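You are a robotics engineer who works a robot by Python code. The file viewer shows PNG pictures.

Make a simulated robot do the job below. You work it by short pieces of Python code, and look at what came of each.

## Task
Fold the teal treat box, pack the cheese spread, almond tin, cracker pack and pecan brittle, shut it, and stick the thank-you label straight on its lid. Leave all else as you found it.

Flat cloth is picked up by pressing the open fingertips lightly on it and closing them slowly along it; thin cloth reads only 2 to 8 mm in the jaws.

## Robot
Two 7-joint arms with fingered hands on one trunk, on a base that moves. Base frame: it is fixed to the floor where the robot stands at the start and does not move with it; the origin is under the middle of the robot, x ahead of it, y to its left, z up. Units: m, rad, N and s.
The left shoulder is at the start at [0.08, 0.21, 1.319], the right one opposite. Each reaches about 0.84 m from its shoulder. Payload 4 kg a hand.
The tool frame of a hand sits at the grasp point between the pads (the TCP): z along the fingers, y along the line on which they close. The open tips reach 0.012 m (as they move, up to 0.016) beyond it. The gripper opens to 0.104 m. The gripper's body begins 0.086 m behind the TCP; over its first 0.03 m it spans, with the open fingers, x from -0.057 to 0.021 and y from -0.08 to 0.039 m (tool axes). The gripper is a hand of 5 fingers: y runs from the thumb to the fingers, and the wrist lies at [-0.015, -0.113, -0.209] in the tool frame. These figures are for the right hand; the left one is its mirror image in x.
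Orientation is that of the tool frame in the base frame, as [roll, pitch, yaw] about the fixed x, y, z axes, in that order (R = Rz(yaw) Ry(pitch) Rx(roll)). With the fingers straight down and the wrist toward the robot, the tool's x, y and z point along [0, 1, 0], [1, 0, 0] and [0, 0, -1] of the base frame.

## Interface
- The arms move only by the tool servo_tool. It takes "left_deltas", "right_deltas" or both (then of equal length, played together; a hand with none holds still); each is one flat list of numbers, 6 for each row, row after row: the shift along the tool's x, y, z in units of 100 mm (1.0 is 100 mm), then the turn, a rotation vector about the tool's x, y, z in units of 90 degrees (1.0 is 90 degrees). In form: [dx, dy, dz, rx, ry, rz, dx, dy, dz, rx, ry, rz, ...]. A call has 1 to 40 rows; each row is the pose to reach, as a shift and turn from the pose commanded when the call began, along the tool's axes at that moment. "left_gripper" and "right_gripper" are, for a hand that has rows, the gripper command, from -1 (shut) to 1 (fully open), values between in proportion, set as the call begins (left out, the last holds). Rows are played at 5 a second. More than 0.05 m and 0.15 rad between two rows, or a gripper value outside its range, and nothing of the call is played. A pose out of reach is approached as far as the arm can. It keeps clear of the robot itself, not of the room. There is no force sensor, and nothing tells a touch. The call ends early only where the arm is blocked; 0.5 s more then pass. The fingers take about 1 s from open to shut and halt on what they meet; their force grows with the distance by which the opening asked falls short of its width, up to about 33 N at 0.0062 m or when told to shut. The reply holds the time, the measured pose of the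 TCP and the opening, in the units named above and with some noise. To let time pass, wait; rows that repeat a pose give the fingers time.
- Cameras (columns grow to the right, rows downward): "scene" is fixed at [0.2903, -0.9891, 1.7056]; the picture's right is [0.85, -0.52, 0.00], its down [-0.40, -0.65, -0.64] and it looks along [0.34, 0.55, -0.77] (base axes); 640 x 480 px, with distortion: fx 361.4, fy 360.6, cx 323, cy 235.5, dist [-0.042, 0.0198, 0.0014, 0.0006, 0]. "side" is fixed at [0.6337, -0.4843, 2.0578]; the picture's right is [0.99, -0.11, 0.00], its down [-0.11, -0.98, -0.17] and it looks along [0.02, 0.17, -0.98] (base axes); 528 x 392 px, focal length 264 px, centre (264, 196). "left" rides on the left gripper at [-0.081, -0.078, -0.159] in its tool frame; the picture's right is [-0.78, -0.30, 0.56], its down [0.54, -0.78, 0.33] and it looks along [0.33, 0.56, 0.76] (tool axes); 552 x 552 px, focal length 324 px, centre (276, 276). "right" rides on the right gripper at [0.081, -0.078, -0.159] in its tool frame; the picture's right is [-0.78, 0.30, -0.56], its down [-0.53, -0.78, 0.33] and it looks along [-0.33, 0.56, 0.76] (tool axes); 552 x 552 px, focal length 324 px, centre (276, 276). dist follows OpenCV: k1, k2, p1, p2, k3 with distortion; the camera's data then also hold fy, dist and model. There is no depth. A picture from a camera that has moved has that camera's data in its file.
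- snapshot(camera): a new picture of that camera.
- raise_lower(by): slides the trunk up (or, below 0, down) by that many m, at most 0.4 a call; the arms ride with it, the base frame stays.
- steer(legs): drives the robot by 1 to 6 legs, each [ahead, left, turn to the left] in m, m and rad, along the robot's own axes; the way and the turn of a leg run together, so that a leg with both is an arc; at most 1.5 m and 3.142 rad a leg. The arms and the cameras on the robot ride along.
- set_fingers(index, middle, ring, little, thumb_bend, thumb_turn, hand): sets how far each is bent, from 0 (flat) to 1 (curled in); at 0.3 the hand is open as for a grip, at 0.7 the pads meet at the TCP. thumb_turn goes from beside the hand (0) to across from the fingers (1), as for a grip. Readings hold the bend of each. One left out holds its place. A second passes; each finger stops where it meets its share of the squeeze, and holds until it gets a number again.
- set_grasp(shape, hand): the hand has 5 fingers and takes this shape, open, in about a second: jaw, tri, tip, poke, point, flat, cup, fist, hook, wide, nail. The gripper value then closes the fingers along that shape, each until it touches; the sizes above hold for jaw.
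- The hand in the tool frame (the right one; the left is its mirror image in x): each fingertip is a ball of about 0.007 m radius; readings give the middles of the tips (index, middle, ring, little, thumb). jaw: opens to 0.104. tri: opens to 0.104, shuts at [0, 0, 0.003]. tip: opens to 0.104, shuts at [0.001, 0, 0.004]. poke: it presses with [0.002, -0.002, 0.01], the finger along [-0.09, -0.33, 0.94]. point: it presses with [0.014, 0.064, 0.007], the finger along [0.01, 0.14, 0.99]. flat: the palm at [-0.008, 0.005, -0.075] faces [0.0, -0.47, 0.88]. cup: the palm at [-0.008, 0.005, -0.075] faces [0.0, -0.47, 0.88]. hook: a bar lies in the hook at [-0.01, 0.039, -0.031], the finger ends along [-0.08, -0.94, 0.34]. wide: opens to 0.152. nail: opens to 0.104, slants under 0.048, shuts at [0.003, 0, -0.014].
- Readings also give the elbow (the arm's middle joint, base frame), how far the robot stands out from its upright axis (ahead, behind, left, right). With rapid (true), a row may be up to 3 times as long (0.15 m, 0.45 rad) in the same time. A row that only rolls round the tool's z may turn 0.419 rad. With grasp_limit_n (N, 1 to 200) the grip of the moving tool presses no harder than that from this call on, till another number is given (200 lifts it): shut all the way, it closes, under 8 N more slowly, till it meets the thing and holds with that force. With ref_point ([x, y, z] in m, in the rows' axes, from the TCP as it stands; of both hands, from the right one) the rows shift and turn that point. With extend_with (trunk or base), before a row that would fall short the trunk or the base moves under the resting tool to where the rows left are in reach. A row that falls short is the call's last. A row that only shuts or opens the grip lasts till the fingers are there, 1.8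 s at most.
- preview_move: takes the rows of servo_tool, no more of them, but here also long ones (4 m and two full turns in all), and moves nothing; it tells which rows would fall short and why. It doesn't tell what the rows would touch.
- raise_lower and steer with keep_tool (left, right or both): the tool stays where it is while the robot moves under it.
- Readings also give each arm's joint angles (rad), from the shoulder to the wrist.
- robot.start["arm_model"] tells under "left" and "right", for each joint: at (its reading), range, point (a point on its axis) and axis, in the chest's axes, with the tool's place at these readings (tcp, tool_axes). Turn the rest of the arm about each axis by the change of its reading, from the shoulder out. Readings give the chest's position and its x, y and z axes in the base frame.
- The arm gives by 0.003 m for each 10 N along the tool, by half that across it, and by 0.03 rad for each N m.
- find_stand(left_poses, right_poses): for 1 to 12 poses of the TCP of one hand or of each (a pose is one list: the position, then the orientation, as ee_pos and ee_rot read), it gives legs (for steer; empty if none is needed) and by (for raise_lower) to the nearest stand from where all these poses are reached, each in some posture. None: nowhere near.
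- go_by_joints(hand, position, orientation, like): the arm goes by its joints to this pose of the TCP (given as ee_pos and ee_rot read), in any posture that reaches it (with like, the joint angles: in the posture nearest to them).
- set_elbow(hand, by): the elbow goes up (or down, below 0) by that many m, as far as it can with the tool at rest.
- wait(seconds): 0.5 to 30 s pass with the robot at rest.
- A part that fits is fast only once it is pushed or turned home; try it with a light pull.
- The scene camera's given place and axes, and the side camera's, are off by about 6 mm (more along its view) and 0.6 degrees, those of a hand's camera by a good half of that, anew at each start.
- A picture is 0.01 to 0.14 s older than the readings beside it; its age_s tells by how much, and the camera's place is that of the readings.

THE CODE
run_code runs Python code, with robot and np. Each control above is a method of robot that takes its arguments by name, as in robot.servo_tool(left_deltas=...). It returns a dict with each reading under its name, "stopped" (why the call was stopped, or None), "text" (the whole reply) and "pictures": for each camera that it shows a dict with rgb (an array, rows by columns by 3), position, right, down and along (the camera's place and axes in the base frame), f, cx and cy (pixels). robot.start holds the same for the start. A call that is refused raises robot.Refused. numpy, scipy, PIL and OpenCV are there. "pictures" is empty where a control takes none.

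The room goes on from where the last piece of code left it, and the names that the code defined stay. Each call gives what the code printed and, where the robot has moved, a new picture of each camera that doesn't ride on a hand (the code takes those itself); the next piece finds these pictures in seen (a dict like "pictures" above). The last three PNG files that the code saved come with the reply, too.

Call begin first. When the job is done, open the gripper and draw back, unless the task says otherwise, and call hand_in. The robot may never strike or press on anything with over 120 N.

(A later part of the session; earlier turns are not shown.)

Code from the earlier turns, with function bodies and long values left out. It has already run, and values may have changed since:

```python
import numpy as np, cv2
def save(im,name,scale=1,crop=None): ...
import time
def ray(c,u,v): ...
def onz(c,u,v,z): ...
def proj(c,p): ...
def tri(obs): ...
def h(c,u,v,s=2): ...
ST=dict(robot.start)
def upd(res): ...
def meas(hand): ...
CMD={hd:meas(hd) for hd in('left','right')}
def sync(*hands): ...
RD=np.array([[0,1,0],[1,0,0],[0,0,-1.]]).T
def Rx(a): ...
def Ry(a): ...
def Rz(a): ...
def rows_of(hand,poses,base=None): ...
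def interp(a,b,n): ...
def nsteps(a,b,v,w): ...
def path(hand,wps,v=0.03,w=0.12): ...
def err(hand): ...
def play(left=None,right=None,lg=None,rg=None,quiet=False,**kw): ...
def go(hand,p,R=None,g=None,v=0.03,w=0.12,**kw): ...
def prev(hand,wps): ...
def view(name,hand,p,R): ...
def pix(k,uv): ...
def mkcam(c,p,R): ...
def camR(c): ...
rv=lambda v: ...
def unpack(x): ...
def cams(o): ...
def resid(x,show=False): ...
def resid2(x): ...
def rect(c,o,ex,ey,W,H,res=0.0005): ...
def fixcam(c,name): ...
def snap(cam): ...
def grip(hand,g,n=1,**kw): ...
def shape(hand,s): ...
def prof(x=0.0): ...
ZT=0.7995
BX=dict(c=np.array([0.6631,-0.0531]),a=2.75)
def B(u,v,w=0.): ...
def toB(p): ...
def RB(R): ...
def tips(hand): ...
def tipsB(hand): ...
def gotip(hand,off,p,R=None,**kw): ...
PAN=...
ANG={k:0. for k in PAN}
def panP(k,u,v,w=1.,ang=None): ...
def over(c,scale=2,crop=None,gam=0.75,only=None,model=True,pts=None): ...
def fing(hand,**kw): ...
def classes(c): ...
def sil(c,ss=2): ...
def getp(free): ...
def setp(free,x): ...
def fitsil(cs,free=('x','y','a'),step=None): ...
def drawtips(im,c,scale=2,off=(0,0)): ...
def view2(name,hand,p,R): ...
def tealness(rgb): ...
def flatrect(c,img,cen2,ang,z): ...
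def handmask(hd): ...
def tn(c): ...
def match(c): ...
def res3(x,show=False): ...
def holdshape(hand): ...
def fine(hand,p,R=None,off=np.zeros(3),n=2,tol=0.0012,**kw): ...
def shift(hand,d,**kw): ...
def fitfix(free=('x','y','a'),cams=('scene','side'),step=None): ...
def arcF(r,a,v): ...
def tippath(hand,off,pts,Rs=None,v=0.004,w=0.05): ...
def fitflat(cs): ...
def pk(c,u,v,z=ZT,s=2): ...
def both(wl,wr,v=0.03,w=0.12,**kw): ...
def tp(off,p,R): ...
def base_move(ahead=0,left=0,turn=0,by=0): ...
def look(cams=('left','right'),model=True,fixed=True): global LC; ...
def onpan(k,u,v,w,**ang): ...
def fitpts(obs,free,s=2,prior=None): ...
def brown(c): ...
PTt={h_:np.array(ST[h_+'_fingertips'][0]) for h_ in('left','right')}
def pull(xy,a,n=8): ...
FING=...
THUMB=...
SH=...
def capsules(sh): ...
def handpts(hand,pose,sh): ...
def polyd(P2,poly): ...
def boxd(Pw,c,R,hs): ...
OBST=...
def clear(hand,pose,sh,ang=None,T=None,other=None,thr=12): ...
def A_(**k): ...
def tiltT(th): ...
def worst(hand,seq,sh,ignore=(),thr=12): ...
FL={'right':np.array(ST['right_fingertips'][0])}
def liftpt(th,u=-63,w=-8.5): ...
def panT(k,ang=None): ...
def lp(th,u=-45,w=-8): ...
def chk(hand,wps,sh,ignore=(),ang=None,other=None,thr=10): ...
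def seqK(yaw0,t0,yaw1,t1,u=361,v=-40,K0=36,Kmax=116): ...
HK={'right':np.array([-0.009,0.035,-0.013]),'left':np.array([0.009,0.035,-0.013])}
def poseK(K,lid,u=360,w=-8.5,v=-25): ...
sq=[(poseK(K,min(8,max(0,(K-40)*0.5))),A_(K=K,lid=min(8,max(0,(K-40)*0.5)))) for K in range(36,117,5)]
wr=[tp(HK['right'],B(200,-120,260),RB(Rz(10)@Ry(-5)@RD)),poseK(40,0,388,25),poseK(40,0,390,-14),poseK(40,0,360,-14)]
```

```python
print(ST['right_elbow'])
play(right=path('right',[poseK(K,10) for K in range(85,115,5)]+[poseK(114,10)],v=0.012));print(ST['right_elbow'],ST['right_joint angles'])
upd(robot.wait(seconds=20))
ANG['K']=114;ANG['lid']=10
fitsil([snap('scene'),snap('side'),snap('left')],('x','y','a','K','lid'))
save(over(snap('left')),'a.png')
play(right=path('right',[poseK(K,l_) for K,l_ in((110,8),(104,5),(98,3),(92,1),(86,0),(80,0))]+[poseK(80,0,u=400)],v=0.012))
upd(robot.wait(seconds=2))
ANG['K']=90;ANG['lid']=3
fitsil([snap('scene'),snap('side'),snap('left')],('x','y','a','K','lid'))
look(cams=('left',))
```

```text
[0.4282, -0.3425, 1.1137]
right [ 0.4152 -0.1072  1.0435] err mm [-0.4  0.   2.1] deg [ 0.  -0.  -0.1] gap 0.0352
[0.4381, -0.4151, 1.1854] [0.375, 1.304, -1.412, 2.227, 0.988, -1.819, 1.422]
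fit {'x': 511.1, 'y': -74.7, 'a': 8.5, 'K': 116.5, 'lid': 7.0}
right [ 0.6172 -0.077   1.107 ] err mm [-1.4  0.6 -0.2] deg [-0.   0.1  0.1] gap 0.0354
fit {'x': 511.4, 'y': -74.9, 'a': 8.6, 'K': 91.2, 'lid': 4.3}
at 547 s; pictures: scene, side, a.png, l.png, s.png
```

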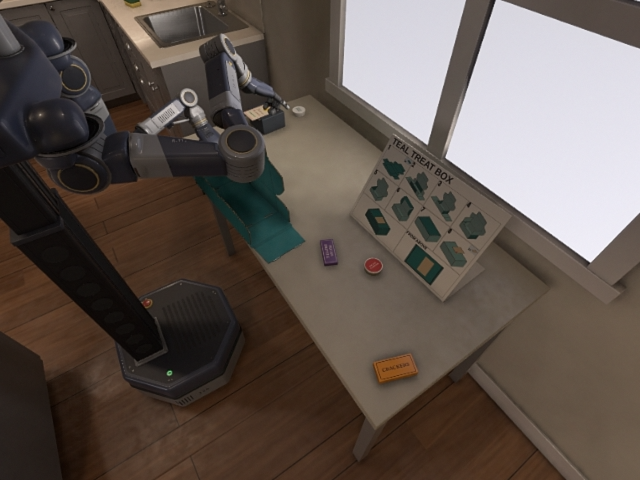

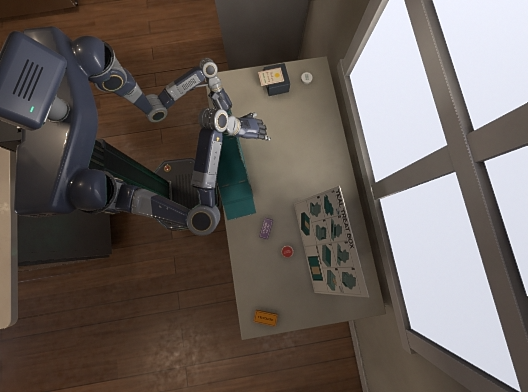

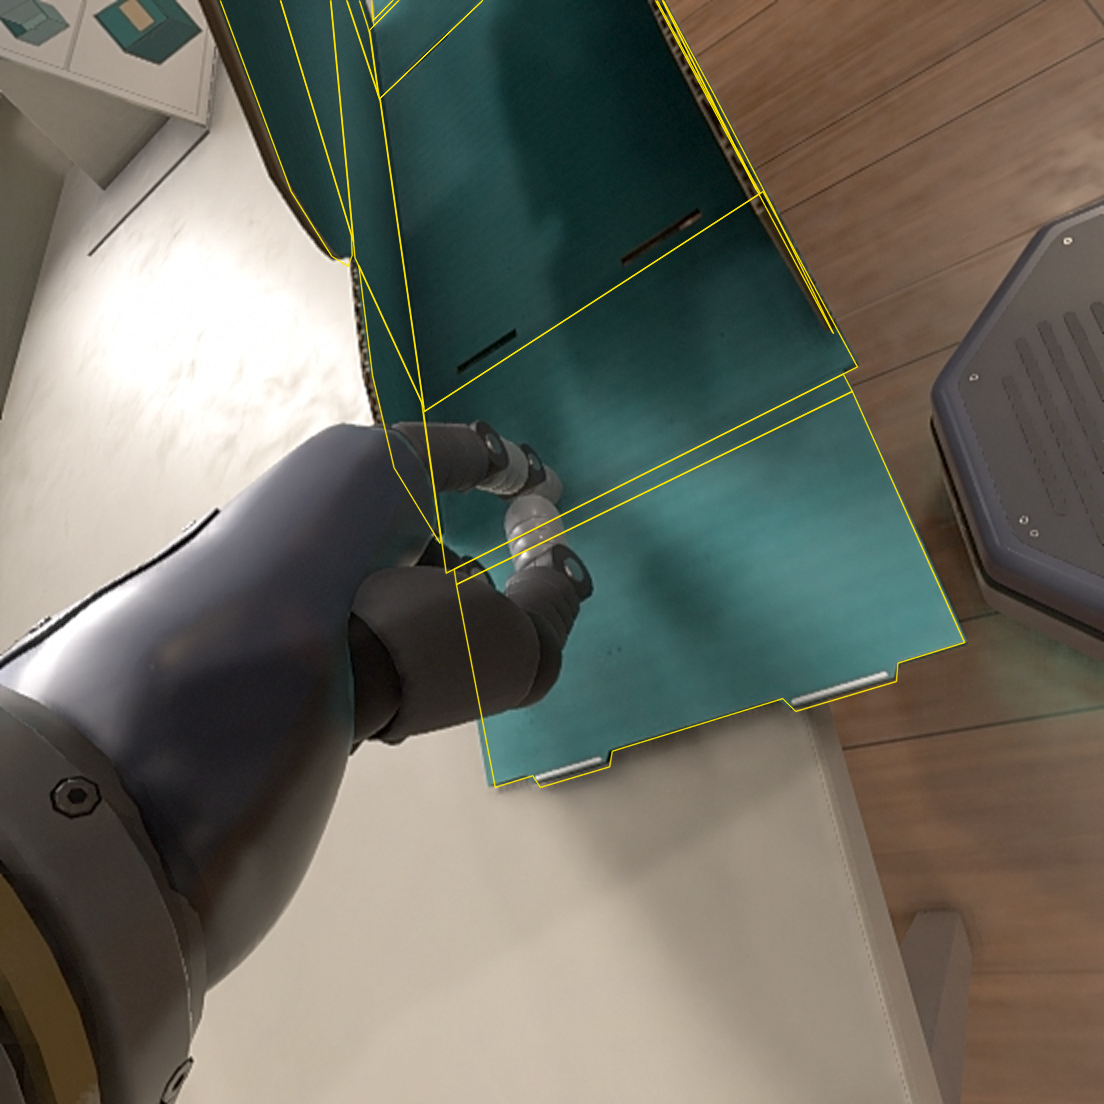

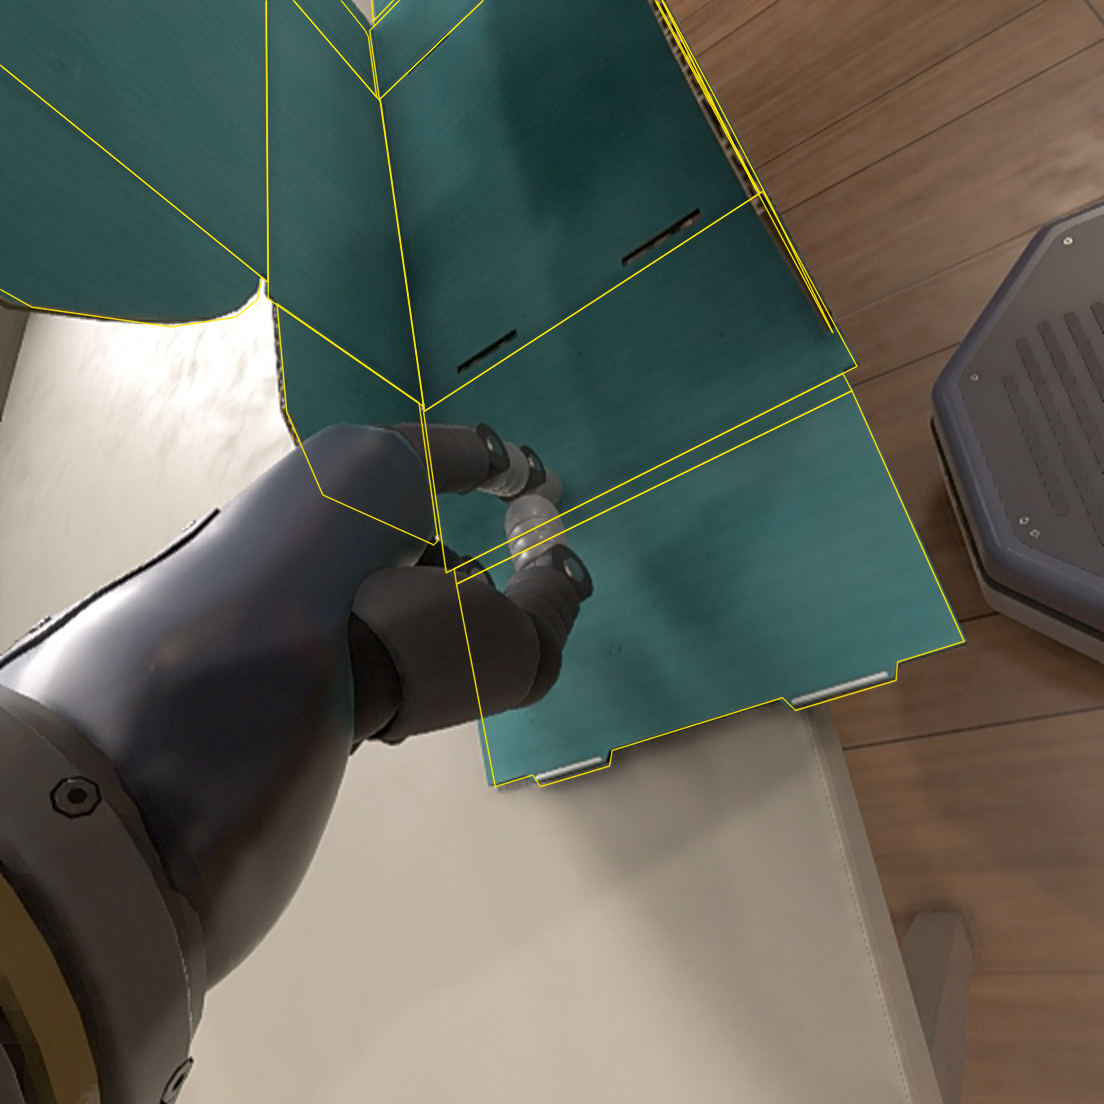

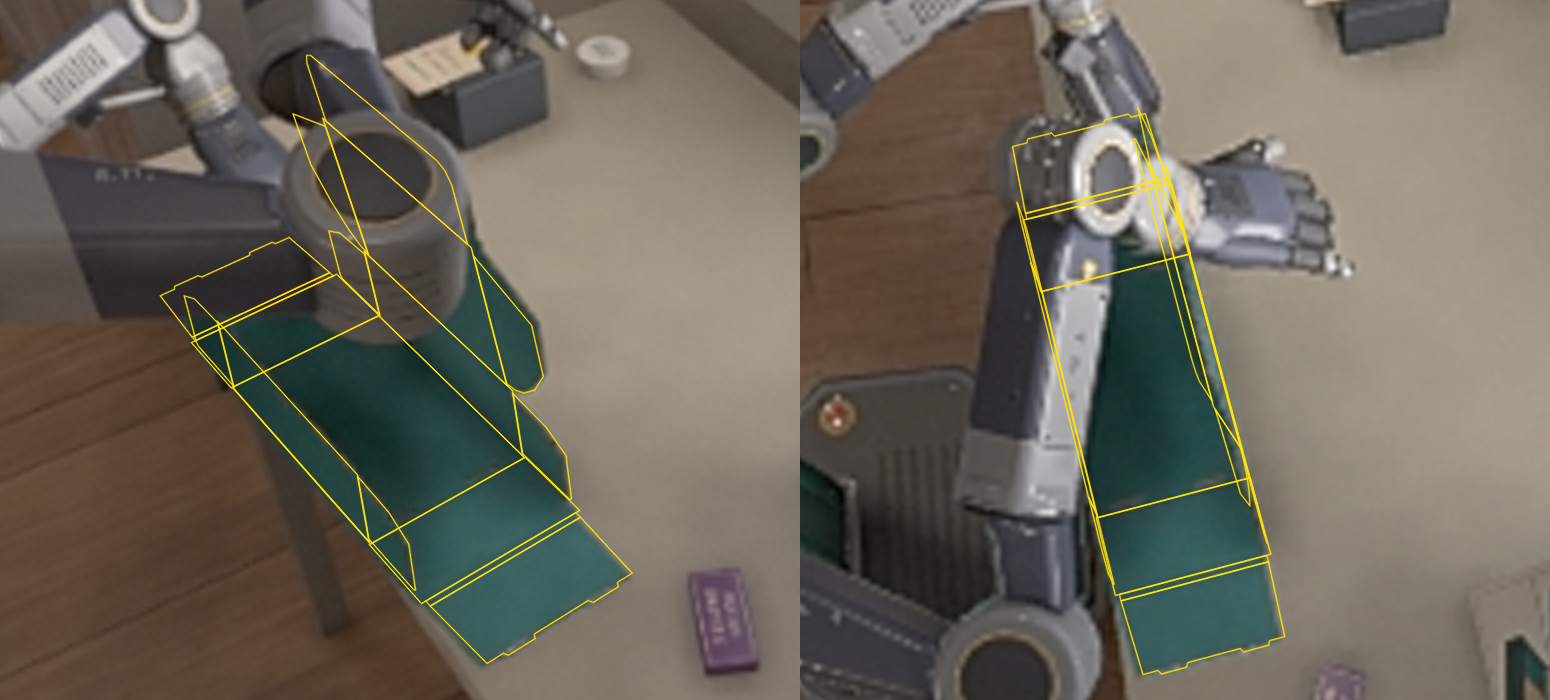

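```python
def margin(hand,pose,sh,ang,other=None,skip=('idx3',),contact=()):
    N,Pw,Pr,d=handpts(hand,pose,sh);Pb=(Pw-np.array([*BX['c'],ZT]))@Rz(BX['a'])*1000
    sk=np.isin(N,skip);m=1e3
    for k in PAN:
        R,t=panT(k,ang);q=(Pb-t)@R;near=np.abs(q[:,2]-1.5)-Pr<30
        if k in contact or contact==(): near&=~sk
        if near.any():
            dd=np.hypot(polyd(q[near,:2],PAN[k][3]),q[near,2]-1.5)-1.5-Pr[near]
            dd=dd+np.where(np.isin(N[near],('idx2','idx3')),8 if k in contact else 4,0)
            m=min(m,dd.min())
    for k,b in OBST.items(): m=min(m,(boxd(Pw,*b)-Pr)[~sk].min()-(0 if k=='table' else 15))
    if other is not None: m=min(m,(np.linalg.norm(Pw[::2,None]-other[1][None,::2],axis=-1)*1000-other[2][None,::2]-Pr[::2,None]).min()-12)
    if d>0.57: m=min(m,10-(d-0.57)*1000)
    if d<0.25: m=min(m,10-(0.25-d)*1000)
    return m
def ori(yaw,tilt,roll=0): return RB(Rz(yaw)@Rx(roll)@Ry(tilt)@RD)
def planor(hand,off,sh,states,yaws,tilts,rolls=(0,),other=None,contact=(),cap=14,lam=0.04,skip=('idx3',)):
    "states: (tip position, angles); picks an orientation for each"
    G=[(y,t,r) for y in yaws for t in tilts for r in rolls];Ga=np.array(G,float);oth=handpts(*other) if other else None
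    M=np.array([[margin(hand,tp(off,p,ori(*g)),sh,a,oth,skip,contact) for g in G] for p,a in states])
    Cst=(cap-np.minimum(M,cap))**2/10+np.abs(Ga[:,2])*0.02;D=np.linalg.norm(Ga[:,None]-Ga[None],axis=-1);D=lam*D+0.002*D**2
    acc=Cst[0];bk=[]
    for c_ in Cst[1:]: t=acc[:,None]+D;bk.append(t.argmin(0));acc=t.min(0)+c_
    i=acc.argmin();idx=[i]
    for b in bk[::-1]: i=b[i];idx.append(i)
    idx=idx[::-1];print([(G[i],int(M[k,i])) for k,i in enumerate(idx)])
    return [tp(off,p,ori(*G[i])) for (p,a),i in zip(states,idx)]
ANG['K']=91;ANG['lid']=4
wr=[tp(HK['right'],B(90,-150,345),ori(20,5)),tp(HK['right'],B(20,-290,250),ori(50,5))]
chk('right',wr,'hook');play(right=path('right',wr));print(ST['right_elbow'])
shape('right','point');fing('right',index=0.05);FL['right']=np.array(ST['right_fingertips'][0]);print(ST['right_fingertips'])
t0=time.time()
def earstates(k,sgn,amax=116,r=56,hh=48):
    u=(-76-hh) if k[0]=='F' else (77+hh)
    return [(onpan(k,u,sgn*(117+r),-8.5,**{k:a}),A_(**{k:a})) for a in [-12,5,22,40,58,76,90,103,amax]]
oth=('left',meas('left'),'point')
plK=planor('right',FL['right'],'pflat',earstates('KR',-1),range(0,121,15),(0,15,30),(-15,0,15),oth,('KR',))
ANG['KR']=90
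plF=planor('right',FL['right'],'pflat',earstates('FR',-1),range(0,121,15),(0,15,30),(-15,0,15),oth,('FR',))
ANG['KR']=0;print(time.time()-t0)
```

```text
chk right {}
right [ 0.5476 -0.3829  1.0414] err mm [-0.4  1.8  1.8] deg [-0.1  0.3  0.2] gap 0.0354
[0.2471, -0.5525, 1.1392]
[[0.0103, 0.0903, -0.019], [-0.0081, -0.0066, -0.0566], [-0.0243, -0.0102, -0.062], [-0.0373, -0.0098, -0.0646], [0.0178, 0.0313, -0.0264]]
[((60, 30, 15), 9), ((60, 30, 15), 10), ((60, 15, 15), 10), ((60, 0, 15), 10), ((60, 0, 15), 10), ((60, 0, 15), 10), ((60, 0, 15), 10), ((60, 0, 15), 10), ((60, 0, 15), 10)]
[((75, 0, -15), 12), ((75, 0, -15), 14), ((90, 0, -15), 14), ((105, 0, -15), 14), ((105, 0, -15), 13), ((105, 0, -15), 12), ((105, 0, -15), 11), ((105, 0, -15), 10), ((105, 0, -15), 8)]
14.611005544662476
at 554 s; pictures: scene, side
```

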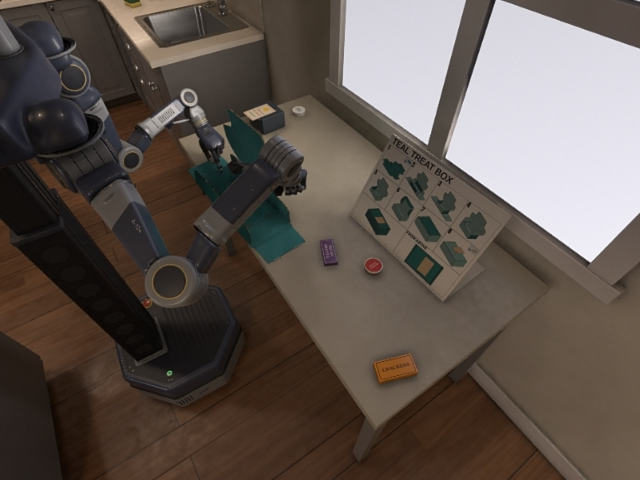

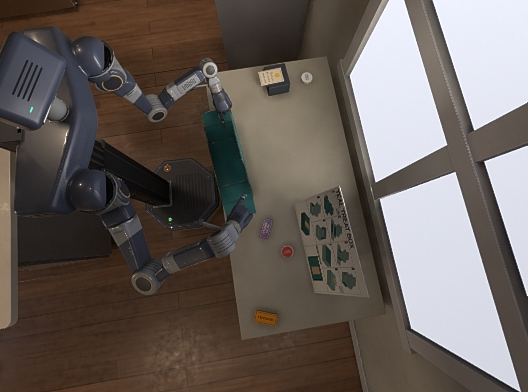

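```python
def doear(hand,k,sgn,pl,hold=15):
    off=FL[hand];st=earstates(k,sgn)
    app=(pl[0][0]+Rz(BX['a'])@np.array([0,sgn*0.04,0.03]),pl[0][1])
    wp=[(app[0]+[0,0,0.06],app[1]),app,pl[0]]
    chk(hand,wp,'pflat');play(**{hand:path(hand,wp[:2])},quiet=True);play(**{hand:path(hand,pl,v=0.007,w=0.08)})
    upd(robot.wait(seconds=hold));ANG[k]=116
    cA=snap(hand);save(over(cA),'a.png')
    back=[pl[-2],pl[-3],pl[-4],(pl[-4][0]+Rz(BX['a'])@np.array([0,sgn*0.025,0.02]),pl[-4][1]),(pl[-4][0]+Rz(BX['a'])@np.array([0,sgn*0.05,0.07]),pl[-4][1])]
    play(**{hand:path(hand,back,v=0.008)},quiet=True);upd(robot.wait(seconds=1));ANG[k]=90
doear('right','KR',-1,plK)
fitsil([snap('scene'),snap('side'),snap('left')],('x','y','a'))
look(cams=('right',))
```

```text
chk right {}
right [ 0.5198 -0.2558  0.8278] err mm [0.2 1.6 1.3] deg [-0.1 -0.1 -0.1] gap 0.0438
fit {'x': 472.1, 'y': -71.7, 'a': -3.2}
at 582 s; pictures: scene, side, a.png, r.png, s.png
```

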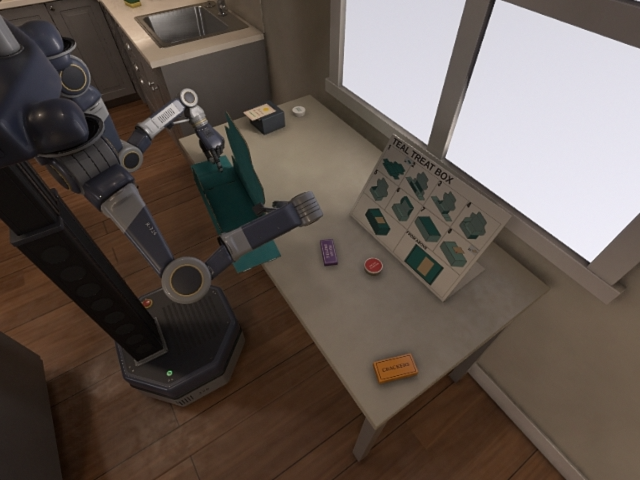

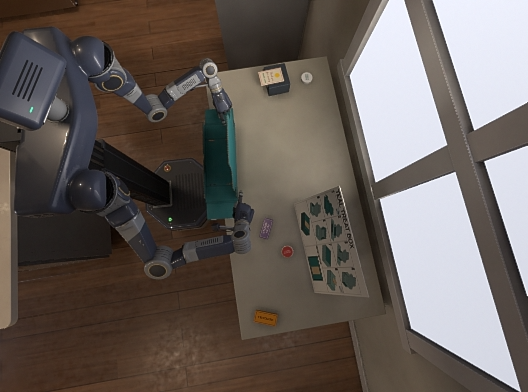

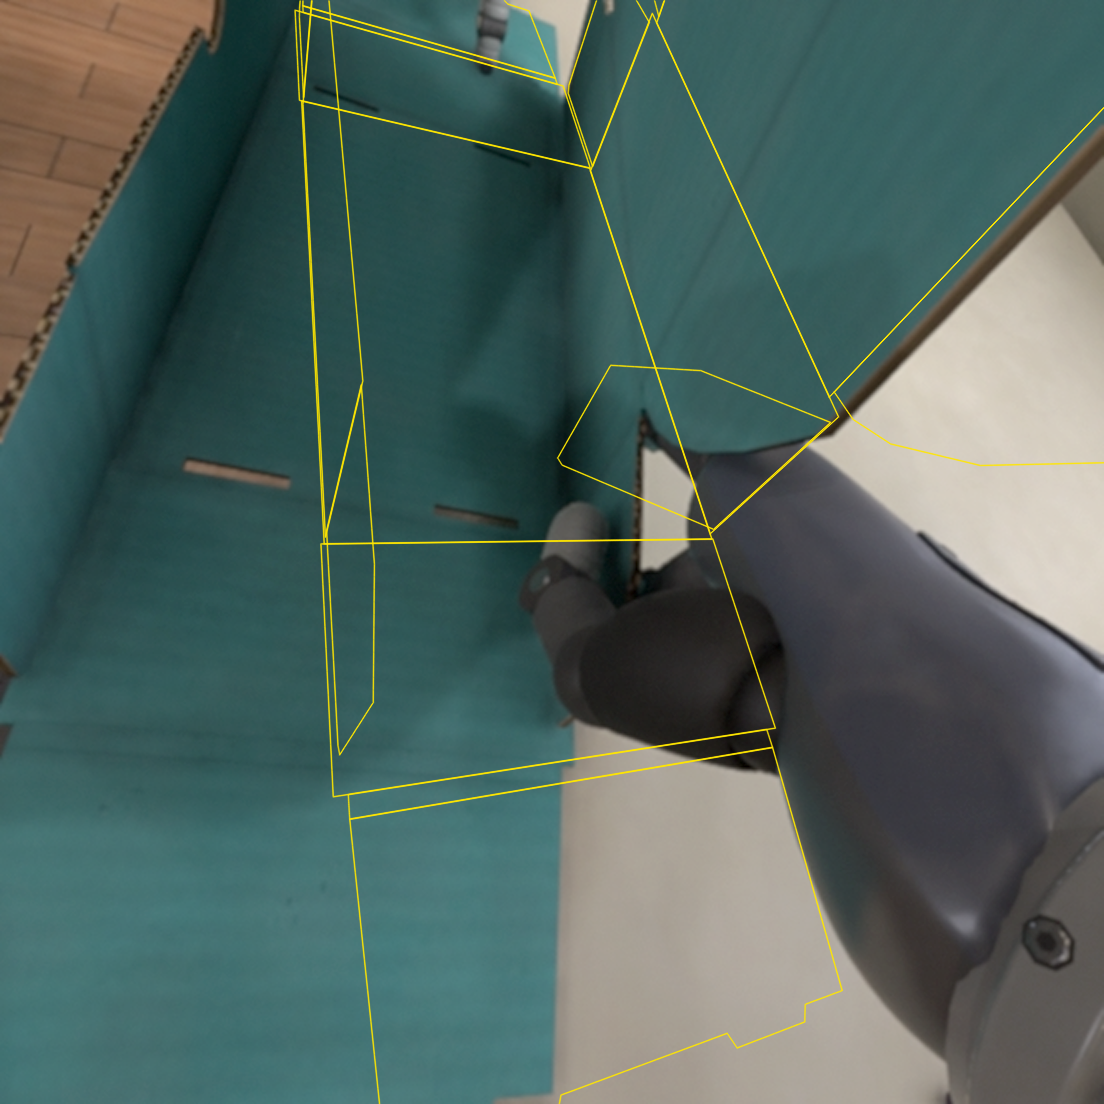

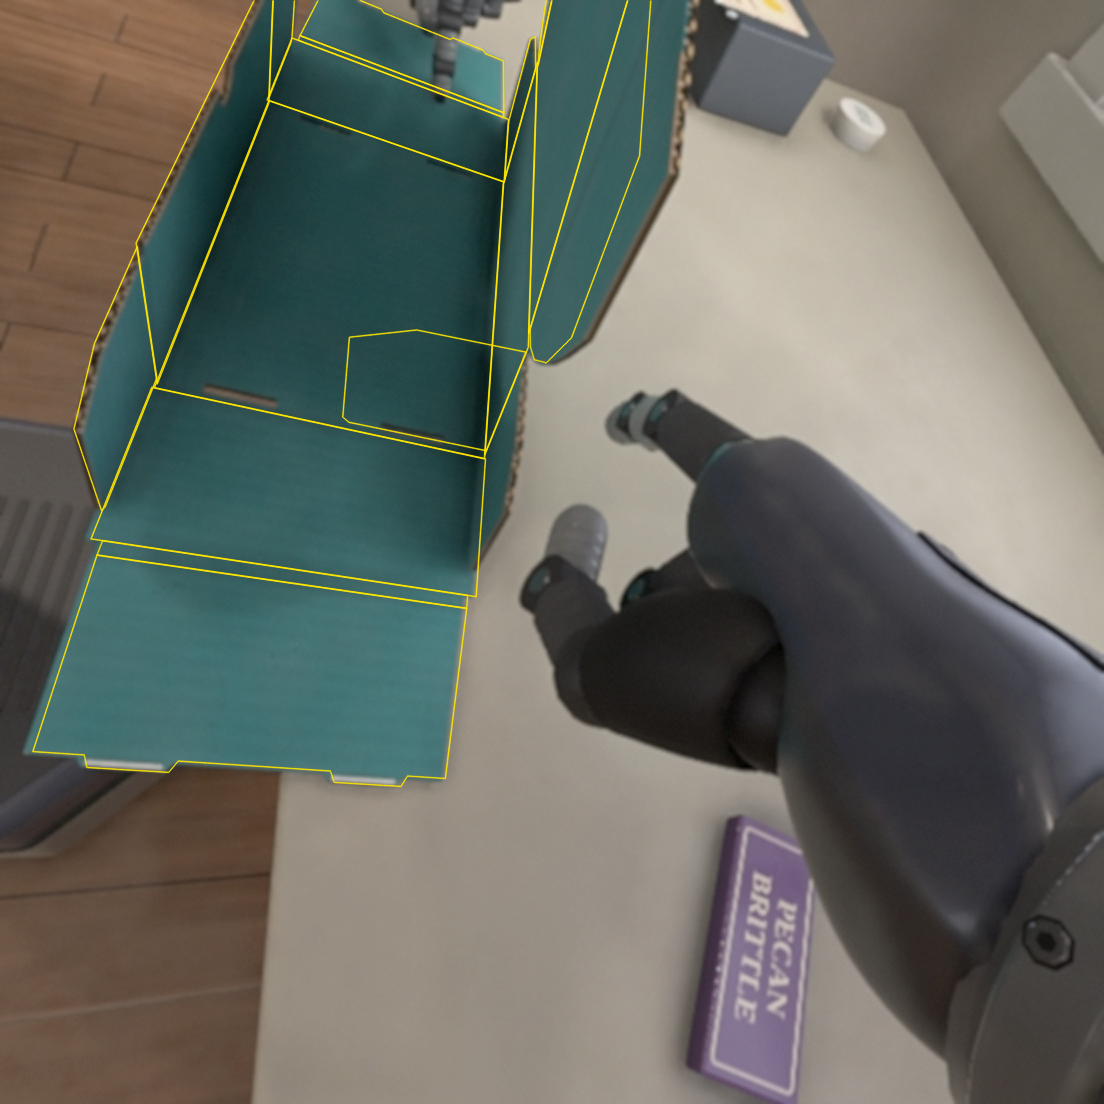

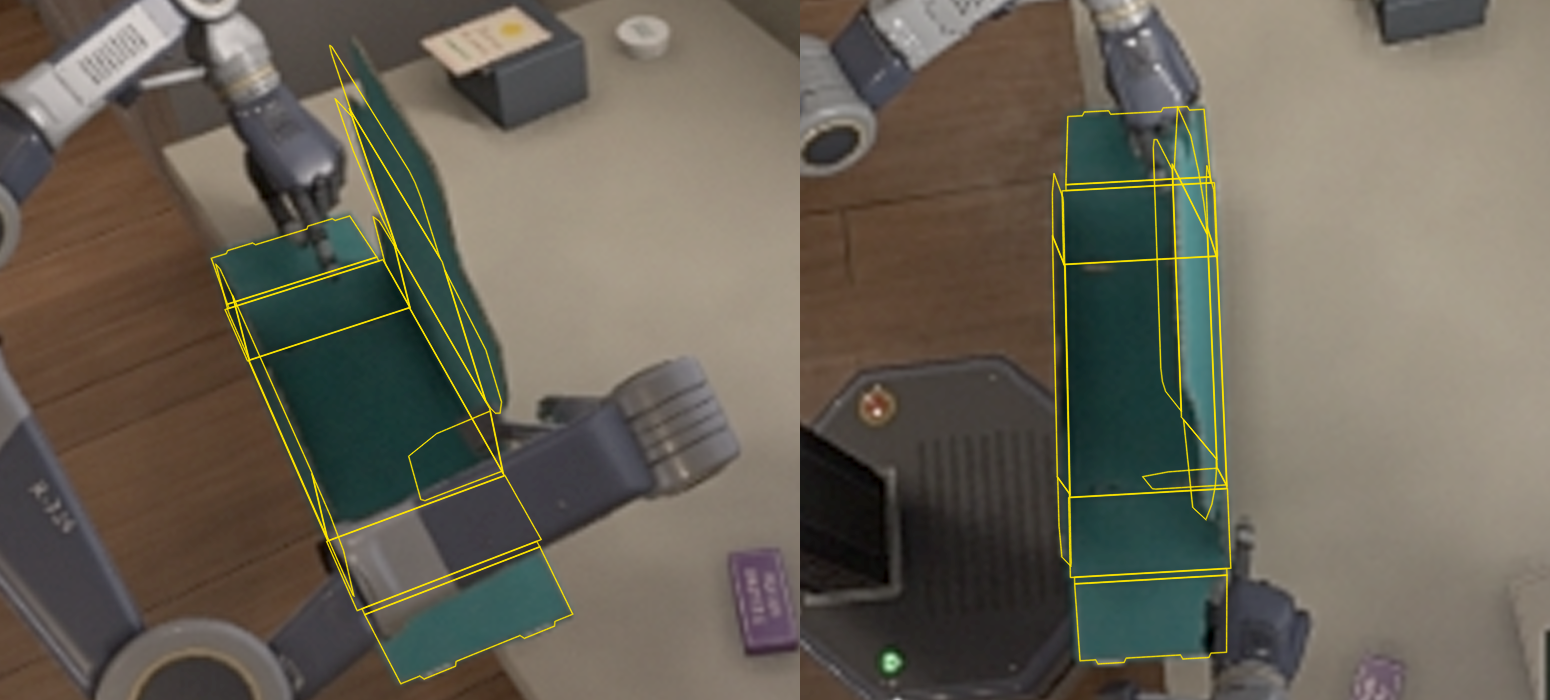

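```python
ANG['KR']=0;ANG['lid']=0
fitsil([snap('scene'),snap('side'),snap('right')],('x','y','a','K','lid','F'))
Rr=ori(20,0);Rl=ori(-20,0)
wr=[tp(FL['right'],B(60,-260,150),ori(50,0)),tp(FL['right'],B(-110,-200,130),Rr),tp(FL['right'],B(-105,-90,110),Rr),tp(FL['right'],B(-98,-85,16),Rr)]
chk('right',wr,'pflat');play(right=path('right',wr))
gotip('right',FL['right'],B(-86,-85,16),v=0.005)
# swivel back about the left finger
piv=tips('left')[0];c0=np.array([*BX['c'],ZT]);a0=BX['a'];wr=[]
for d in(3,6,9,12):
    BX['c']=(piv+Rz(d)@(c0-piv))[:2];BX['a']=a0+d;wr.append(tp(FL['right'],B(-85,-85,16),Rr))
play(right=path('right',wr,v=0.006))
fitsil([snap('scene'),snap('side')],('x','y','a'));look(cams=())
```

```text
fit {'x': 471.2, 'y': -72.5, 'a': -3.5, 'K': 91.6, 'lid': -1.0, 'F': 97.7}
chk right {'REACH': np.float64(0.196), 'idx3/F': 9}
right [ 0.2686 -0.252   0.903 ] err mm [-15.9 -65.3 106.5] deg [-0.   0.2  0.1] gap 0.0437
right [ 0.2817 -0.2551  0.9028] err mm [-14.8 -67.6 106.3] deg [0.2 0.2 0. ] gap 0.0437
right [ 0.3429 -0.2751  0.9037] err mm [-13.5 -67.5 107.2] deg [0.1 0.2 0. ] gap 0.0437
fit {'x': 471.8, 'y': -71.4, 'a': -3.8}
at 591 s; pictures: scene, side, s.png
```

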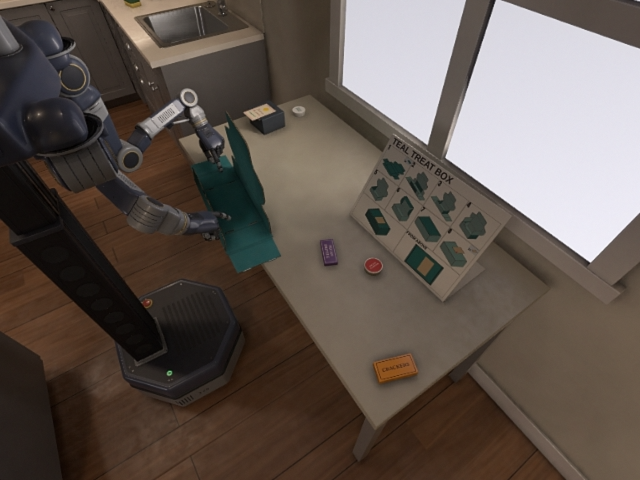

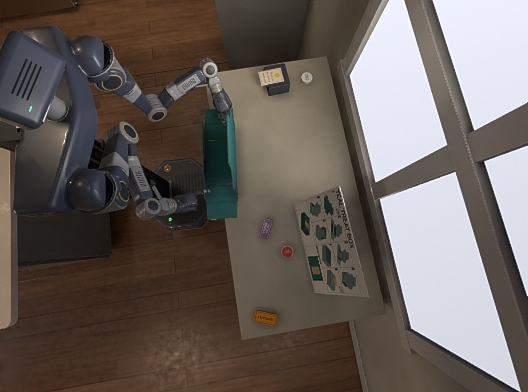

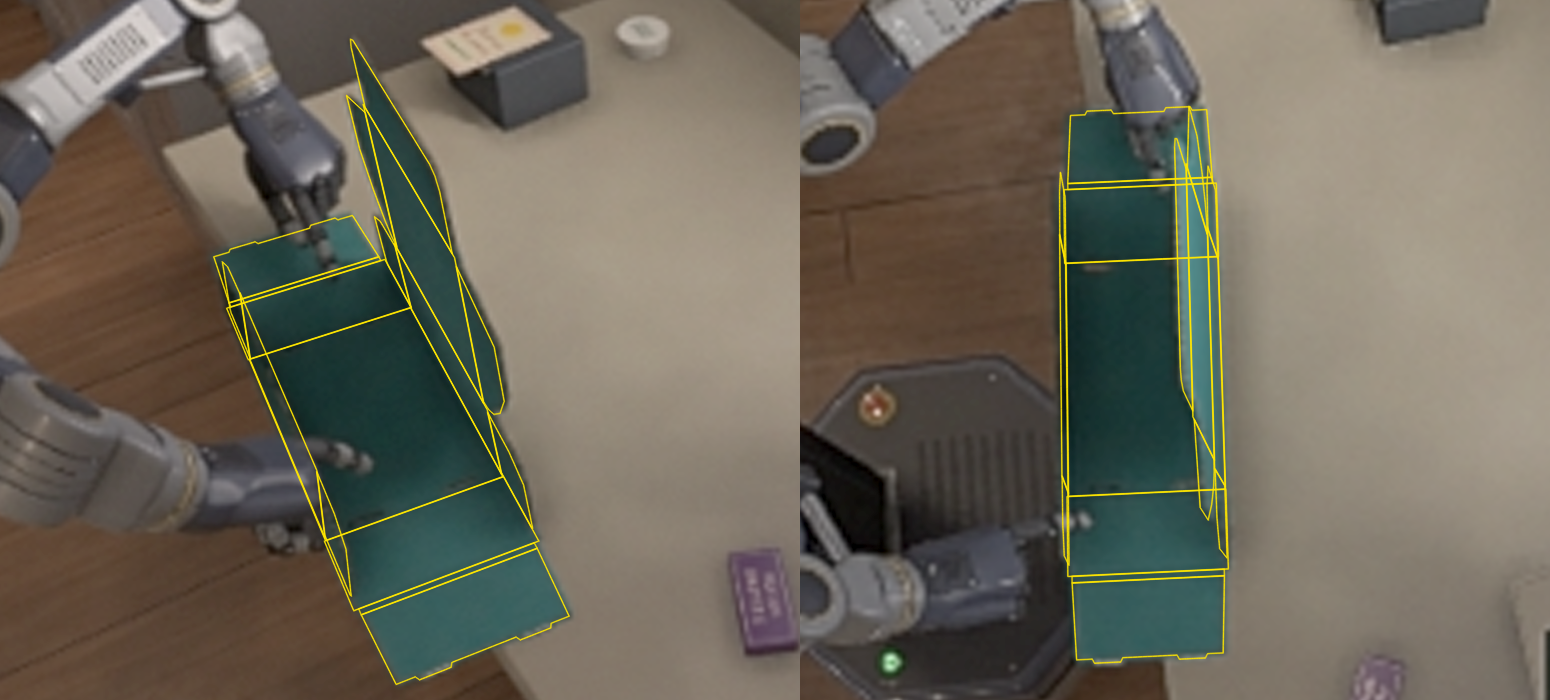

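```python
class Short(Exception): pass
def play(left=None,right=None,lg=None,rg=None,quiet=False,lim=0.014,**kw):
    global LAST
    seq={k:list(v) for k,v in (('left',left),('right',right)) if v}
    n=max(len(v) for v in seq.values())
    for k in seq: seq[k]+= [seq[k][-1]]*(n-len(seq[k]))
    res=None
    for i in range(0,n,40):
        a=dict(kw)
        for k,v in seq.items(): a[k+'_deltas']=rows_of(k,v[i:i+40])
        if i==0:
            if lg is not None: a['left_gripper']=lg
            if rg is not None: a['right_gripper']=rg
        LAST=res=upd(robot.servo_tool(**a))
        for k,v in seq.items(): CMD[k]=v[i:i+40][-1]
        bad=[k for k in seq if np.linalg.norm(err(k)[0])>lim or np.linalg.norm(err(k)[1])>4]
        if res['stopped'] or bad or 'short' in res['text']:
            print('STOPPED:',res['stopped'],[ln for ln in res['text'].split('\n') if not ln.startswith(('left_','right_','time','chest','trunk t','robot x','stands'))])
            for k in seq: print(k,'wanted',CMD[k][0],'at',meas(k)[0],ST[k+'_joint angles']); sync(k)
            raise Short()
    if not quiet:
        for k in seq: 
            e=err(k); print(k,meas(k)[0],'err mm',np.round(e[0]*1000,1),'deg',np.round(e[1],1),'gap',ST[k+'_finger_gap'])
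    return res
sync('right');print(upd(robot.wait(seconds=0.5))['text'])
```

```text
time_s: 591.6
left_ee_pos: [0.4996, 0.1826, 0.8125]
left_ee_rot: [-3.076, -0.003, 0.314]
left_finger_gap: 0.096
left_shape: point
left_bend: [0.29, 1.0, 1.0, 1.0, 0.99, 0.87]
left_fingertips: [[-0.0142, 0.0629, 0.0005], [0.0108, -0.0075, -0.0572], [0.0256, -0.0099, -0.064], [0.0365, -0.0103, -0.0672], [-0.0178, 0.0311, -0.0263]]
left_joint angles: [0.478, 0.222, -0.03, 1.475, 0.59, -1.747, -1.618]
left_elbow: [0.2153, 0.1509, 0.9708]
right_ee_pos: [0.343, -0.2752, 0.9036]
right_ee_rot: [-3.139, -0.004, 1.859]
right_finger_gap: 0.0437
right_shape: fingers
right_bend: [0.08, 1.0, 0.99, 0.99, 0.99, 0.87]
right_fingertips: [[0.0107, 0.0874, -0.0174], [-0.0081, -0.0066, -0.0566], [-0.0243, -0.0102, -0.062], [-0.0373, -0.0098, -0.0646], [0.0178, 0.0313, -0.0264]]
right_joint angles: [1.478, -0.96, -0.361, 2.433, 0.353, -1.497, -1.574]
right_elbow: [0.1466, -0.0351, 1.1123]
trunk travel left (down, up): [-0.643, 0.197]
robot x, y, heading: [0.097, -0.0786, 0.003]
stands out: [0.473, 0.27, 0.418, 0.289]
chest position: [0.0984, -0.0805, 1.2683]
chest axes: [[1.0, 0.0021, -0.0007], [-0.0021, 1.0, -0.0003], [0.0007, 0.0003, 1.0]]
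at 592 s; pictures: scene, side
```

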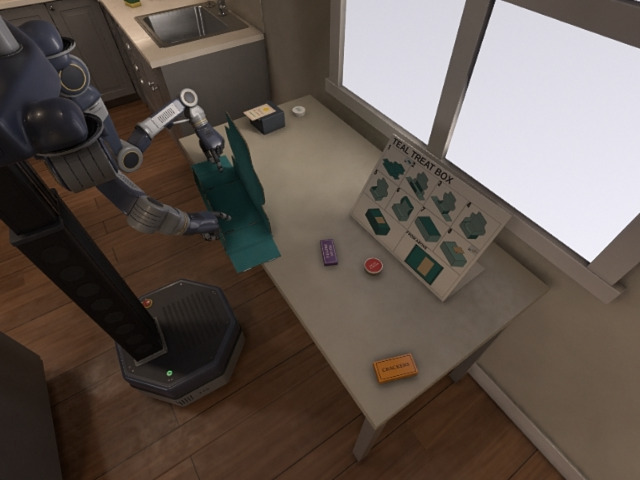

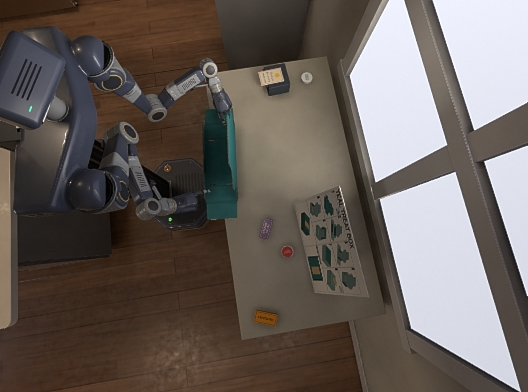

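```python
print(tipsB('right')[[0,1,4]])
base_move(-0.10,0.01)
print(ST['right_joint angles'],ST['right_elbow'])
r_=upd(robot.set_elbow(hand='right',by=-0.15));print(r_['stopped'],ST['right_joint angles'],ST['right_elbow']);sync('right')
print(tipsB('right')[[0,1,4]],tipsB('left')[0])
fitsil([snap('scene'),snap('side')],('x','y','a'))
```

```text
[[ -36.8 -171.5  121.3]
 [-118.3 -221.9  160.7]
 [ -91.8 -184.4  130.5]]
base [-0.0048, -0.0685, 0.002] [-0.0029, -0.0695, 1.2693]
[1.667, -0.723, -0.925, 2.232, 0.049, -1.508, -1.234] [0.0801, -0.0742, 1.0532]
None [1.023, -0.387, -0.593, 2.234, 0.237, -1.442, -0.773] [-0.0004, -0.1749, 0.9969]
[[ -37.4 -170.6  120.7]
 [-118.9 -221.   159.9]
 [ -92.4 -183.4  129.8]] [ 21.6 191.6   9.8]
fit {'x': 471.8, 'y': -71.4, 'a': -3.8}
at 596 s; pictures: scene, side
```

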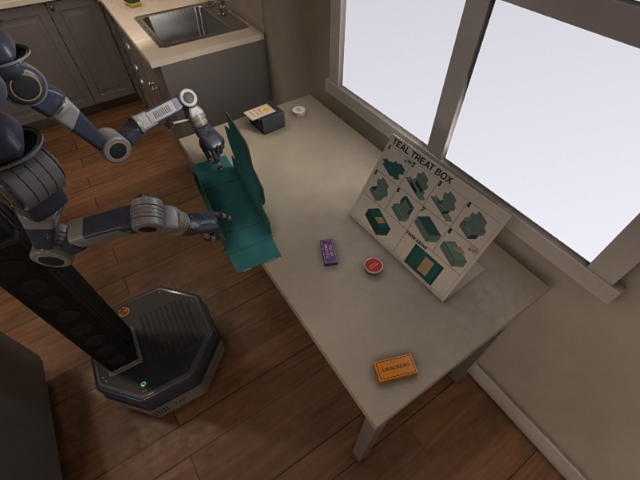

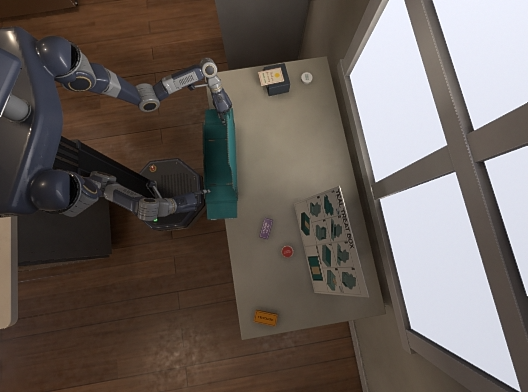

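```python
ANG['F']=94
Rr=ori(35,12);Rl=ori(-35,12)
wr=[tp(FL['right'],B(30,-85,130),Rr),tp(FL['right'],B(55,-80,18),Rr)]
chk('right',wr,'pflat');play(right=path('right',wr))
piv=tips('left')[0];c0=np.array([*BX['c'],ZT]);a0=BX['a'];wr=[]
for d in(0,3,6,9):
    BX['c']=(piv+Rz(d)@(c0-piv))[:2];BX['a']=a0+d;wr.append(tp(FL['right'],B(68,-80,16),Rr))
play(right=path('right',wr,v=0.006))
fitsil([snap('scene'),snap('side')],('x','y','a'))
shift('left',[0,0,100],v=0.015,quiet=True)
fing('left',index=0.05);FL['left']=np.array(ST['left_fingertips'][0]);print(FL)
Rl=ori(-35,12);Rr=ori(35,12)
wl=[tp(FL['left'],B(30,85,130),Rl),tp(FL['left'],B(55,80,18),Rl)]
chk('left',wl,'pflat',other=('right',meas('right'),'pflat'));play(left=path('left',wl))
def pushback(xy,a,n=6):
    c0,a0=BX['c'].copy(),BX['a'];wl=[];wr=[]
    for t in np.arange(0,n+1)/n:
        BX['c']=c0+(np.array(xy)-c0)*t;BX['a']=a0+(a-a0)*t
        wl.append(tp(FL['left'],B(68,80,16),Rl));wr.append(tp(FL['right'],B(68,-80,16),Rr))
    both(wl,wr,v=0.006)
pushback([0.565,-0.07],3)
fitsil([snap('scene'),snap('side')],('x','y','a'));look()
```

```text
chk right {'idx3/K': 7, 'idx3/base': 8}
right [ 0.447  -0.2111  0.8183] err mm [-0.8  0.4  0.6] deg [-0.1 -0.1 -0.1] gap 0.0437
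right [ 0.5031 -0.2051  0.8147] err mm [-0.1 -0.4 -1. ] deg [-0.1 -0.1  0. ] gap 0.0431
fit {'x': 503.1, 'y': -75.2, 'a': 4.6}
{'right': array([ 0.0103,  0.0903, -0.019 ]), 'left': array([-0.0108,  0.0916, -0.0187])}
chk left {'idx3/K': 8, 'idx3/base': 8}
left [0.4773 0.0633 0.8176] err mm [ 1.1 -2.2 -0.7] deg [ 0.1 -0.  -0.1] gap 0.0458
left [0.5526 0.0685 0.8174] err mm [-0.9 -1.5  1.1] deg [ 0.2 -0.  -0.1] gap 0.0463
right [ 0.5726 -0.214   0.8158] err mm [-0.  -0.9  0.1] deg [-0.2  0.1 -0.2] gap 0.0435
fit {'x': 574.7, 'y': -71.5, 'a': -0.2}
at 611 s; pictures: scene, side, l.png, r.png, s.png
```

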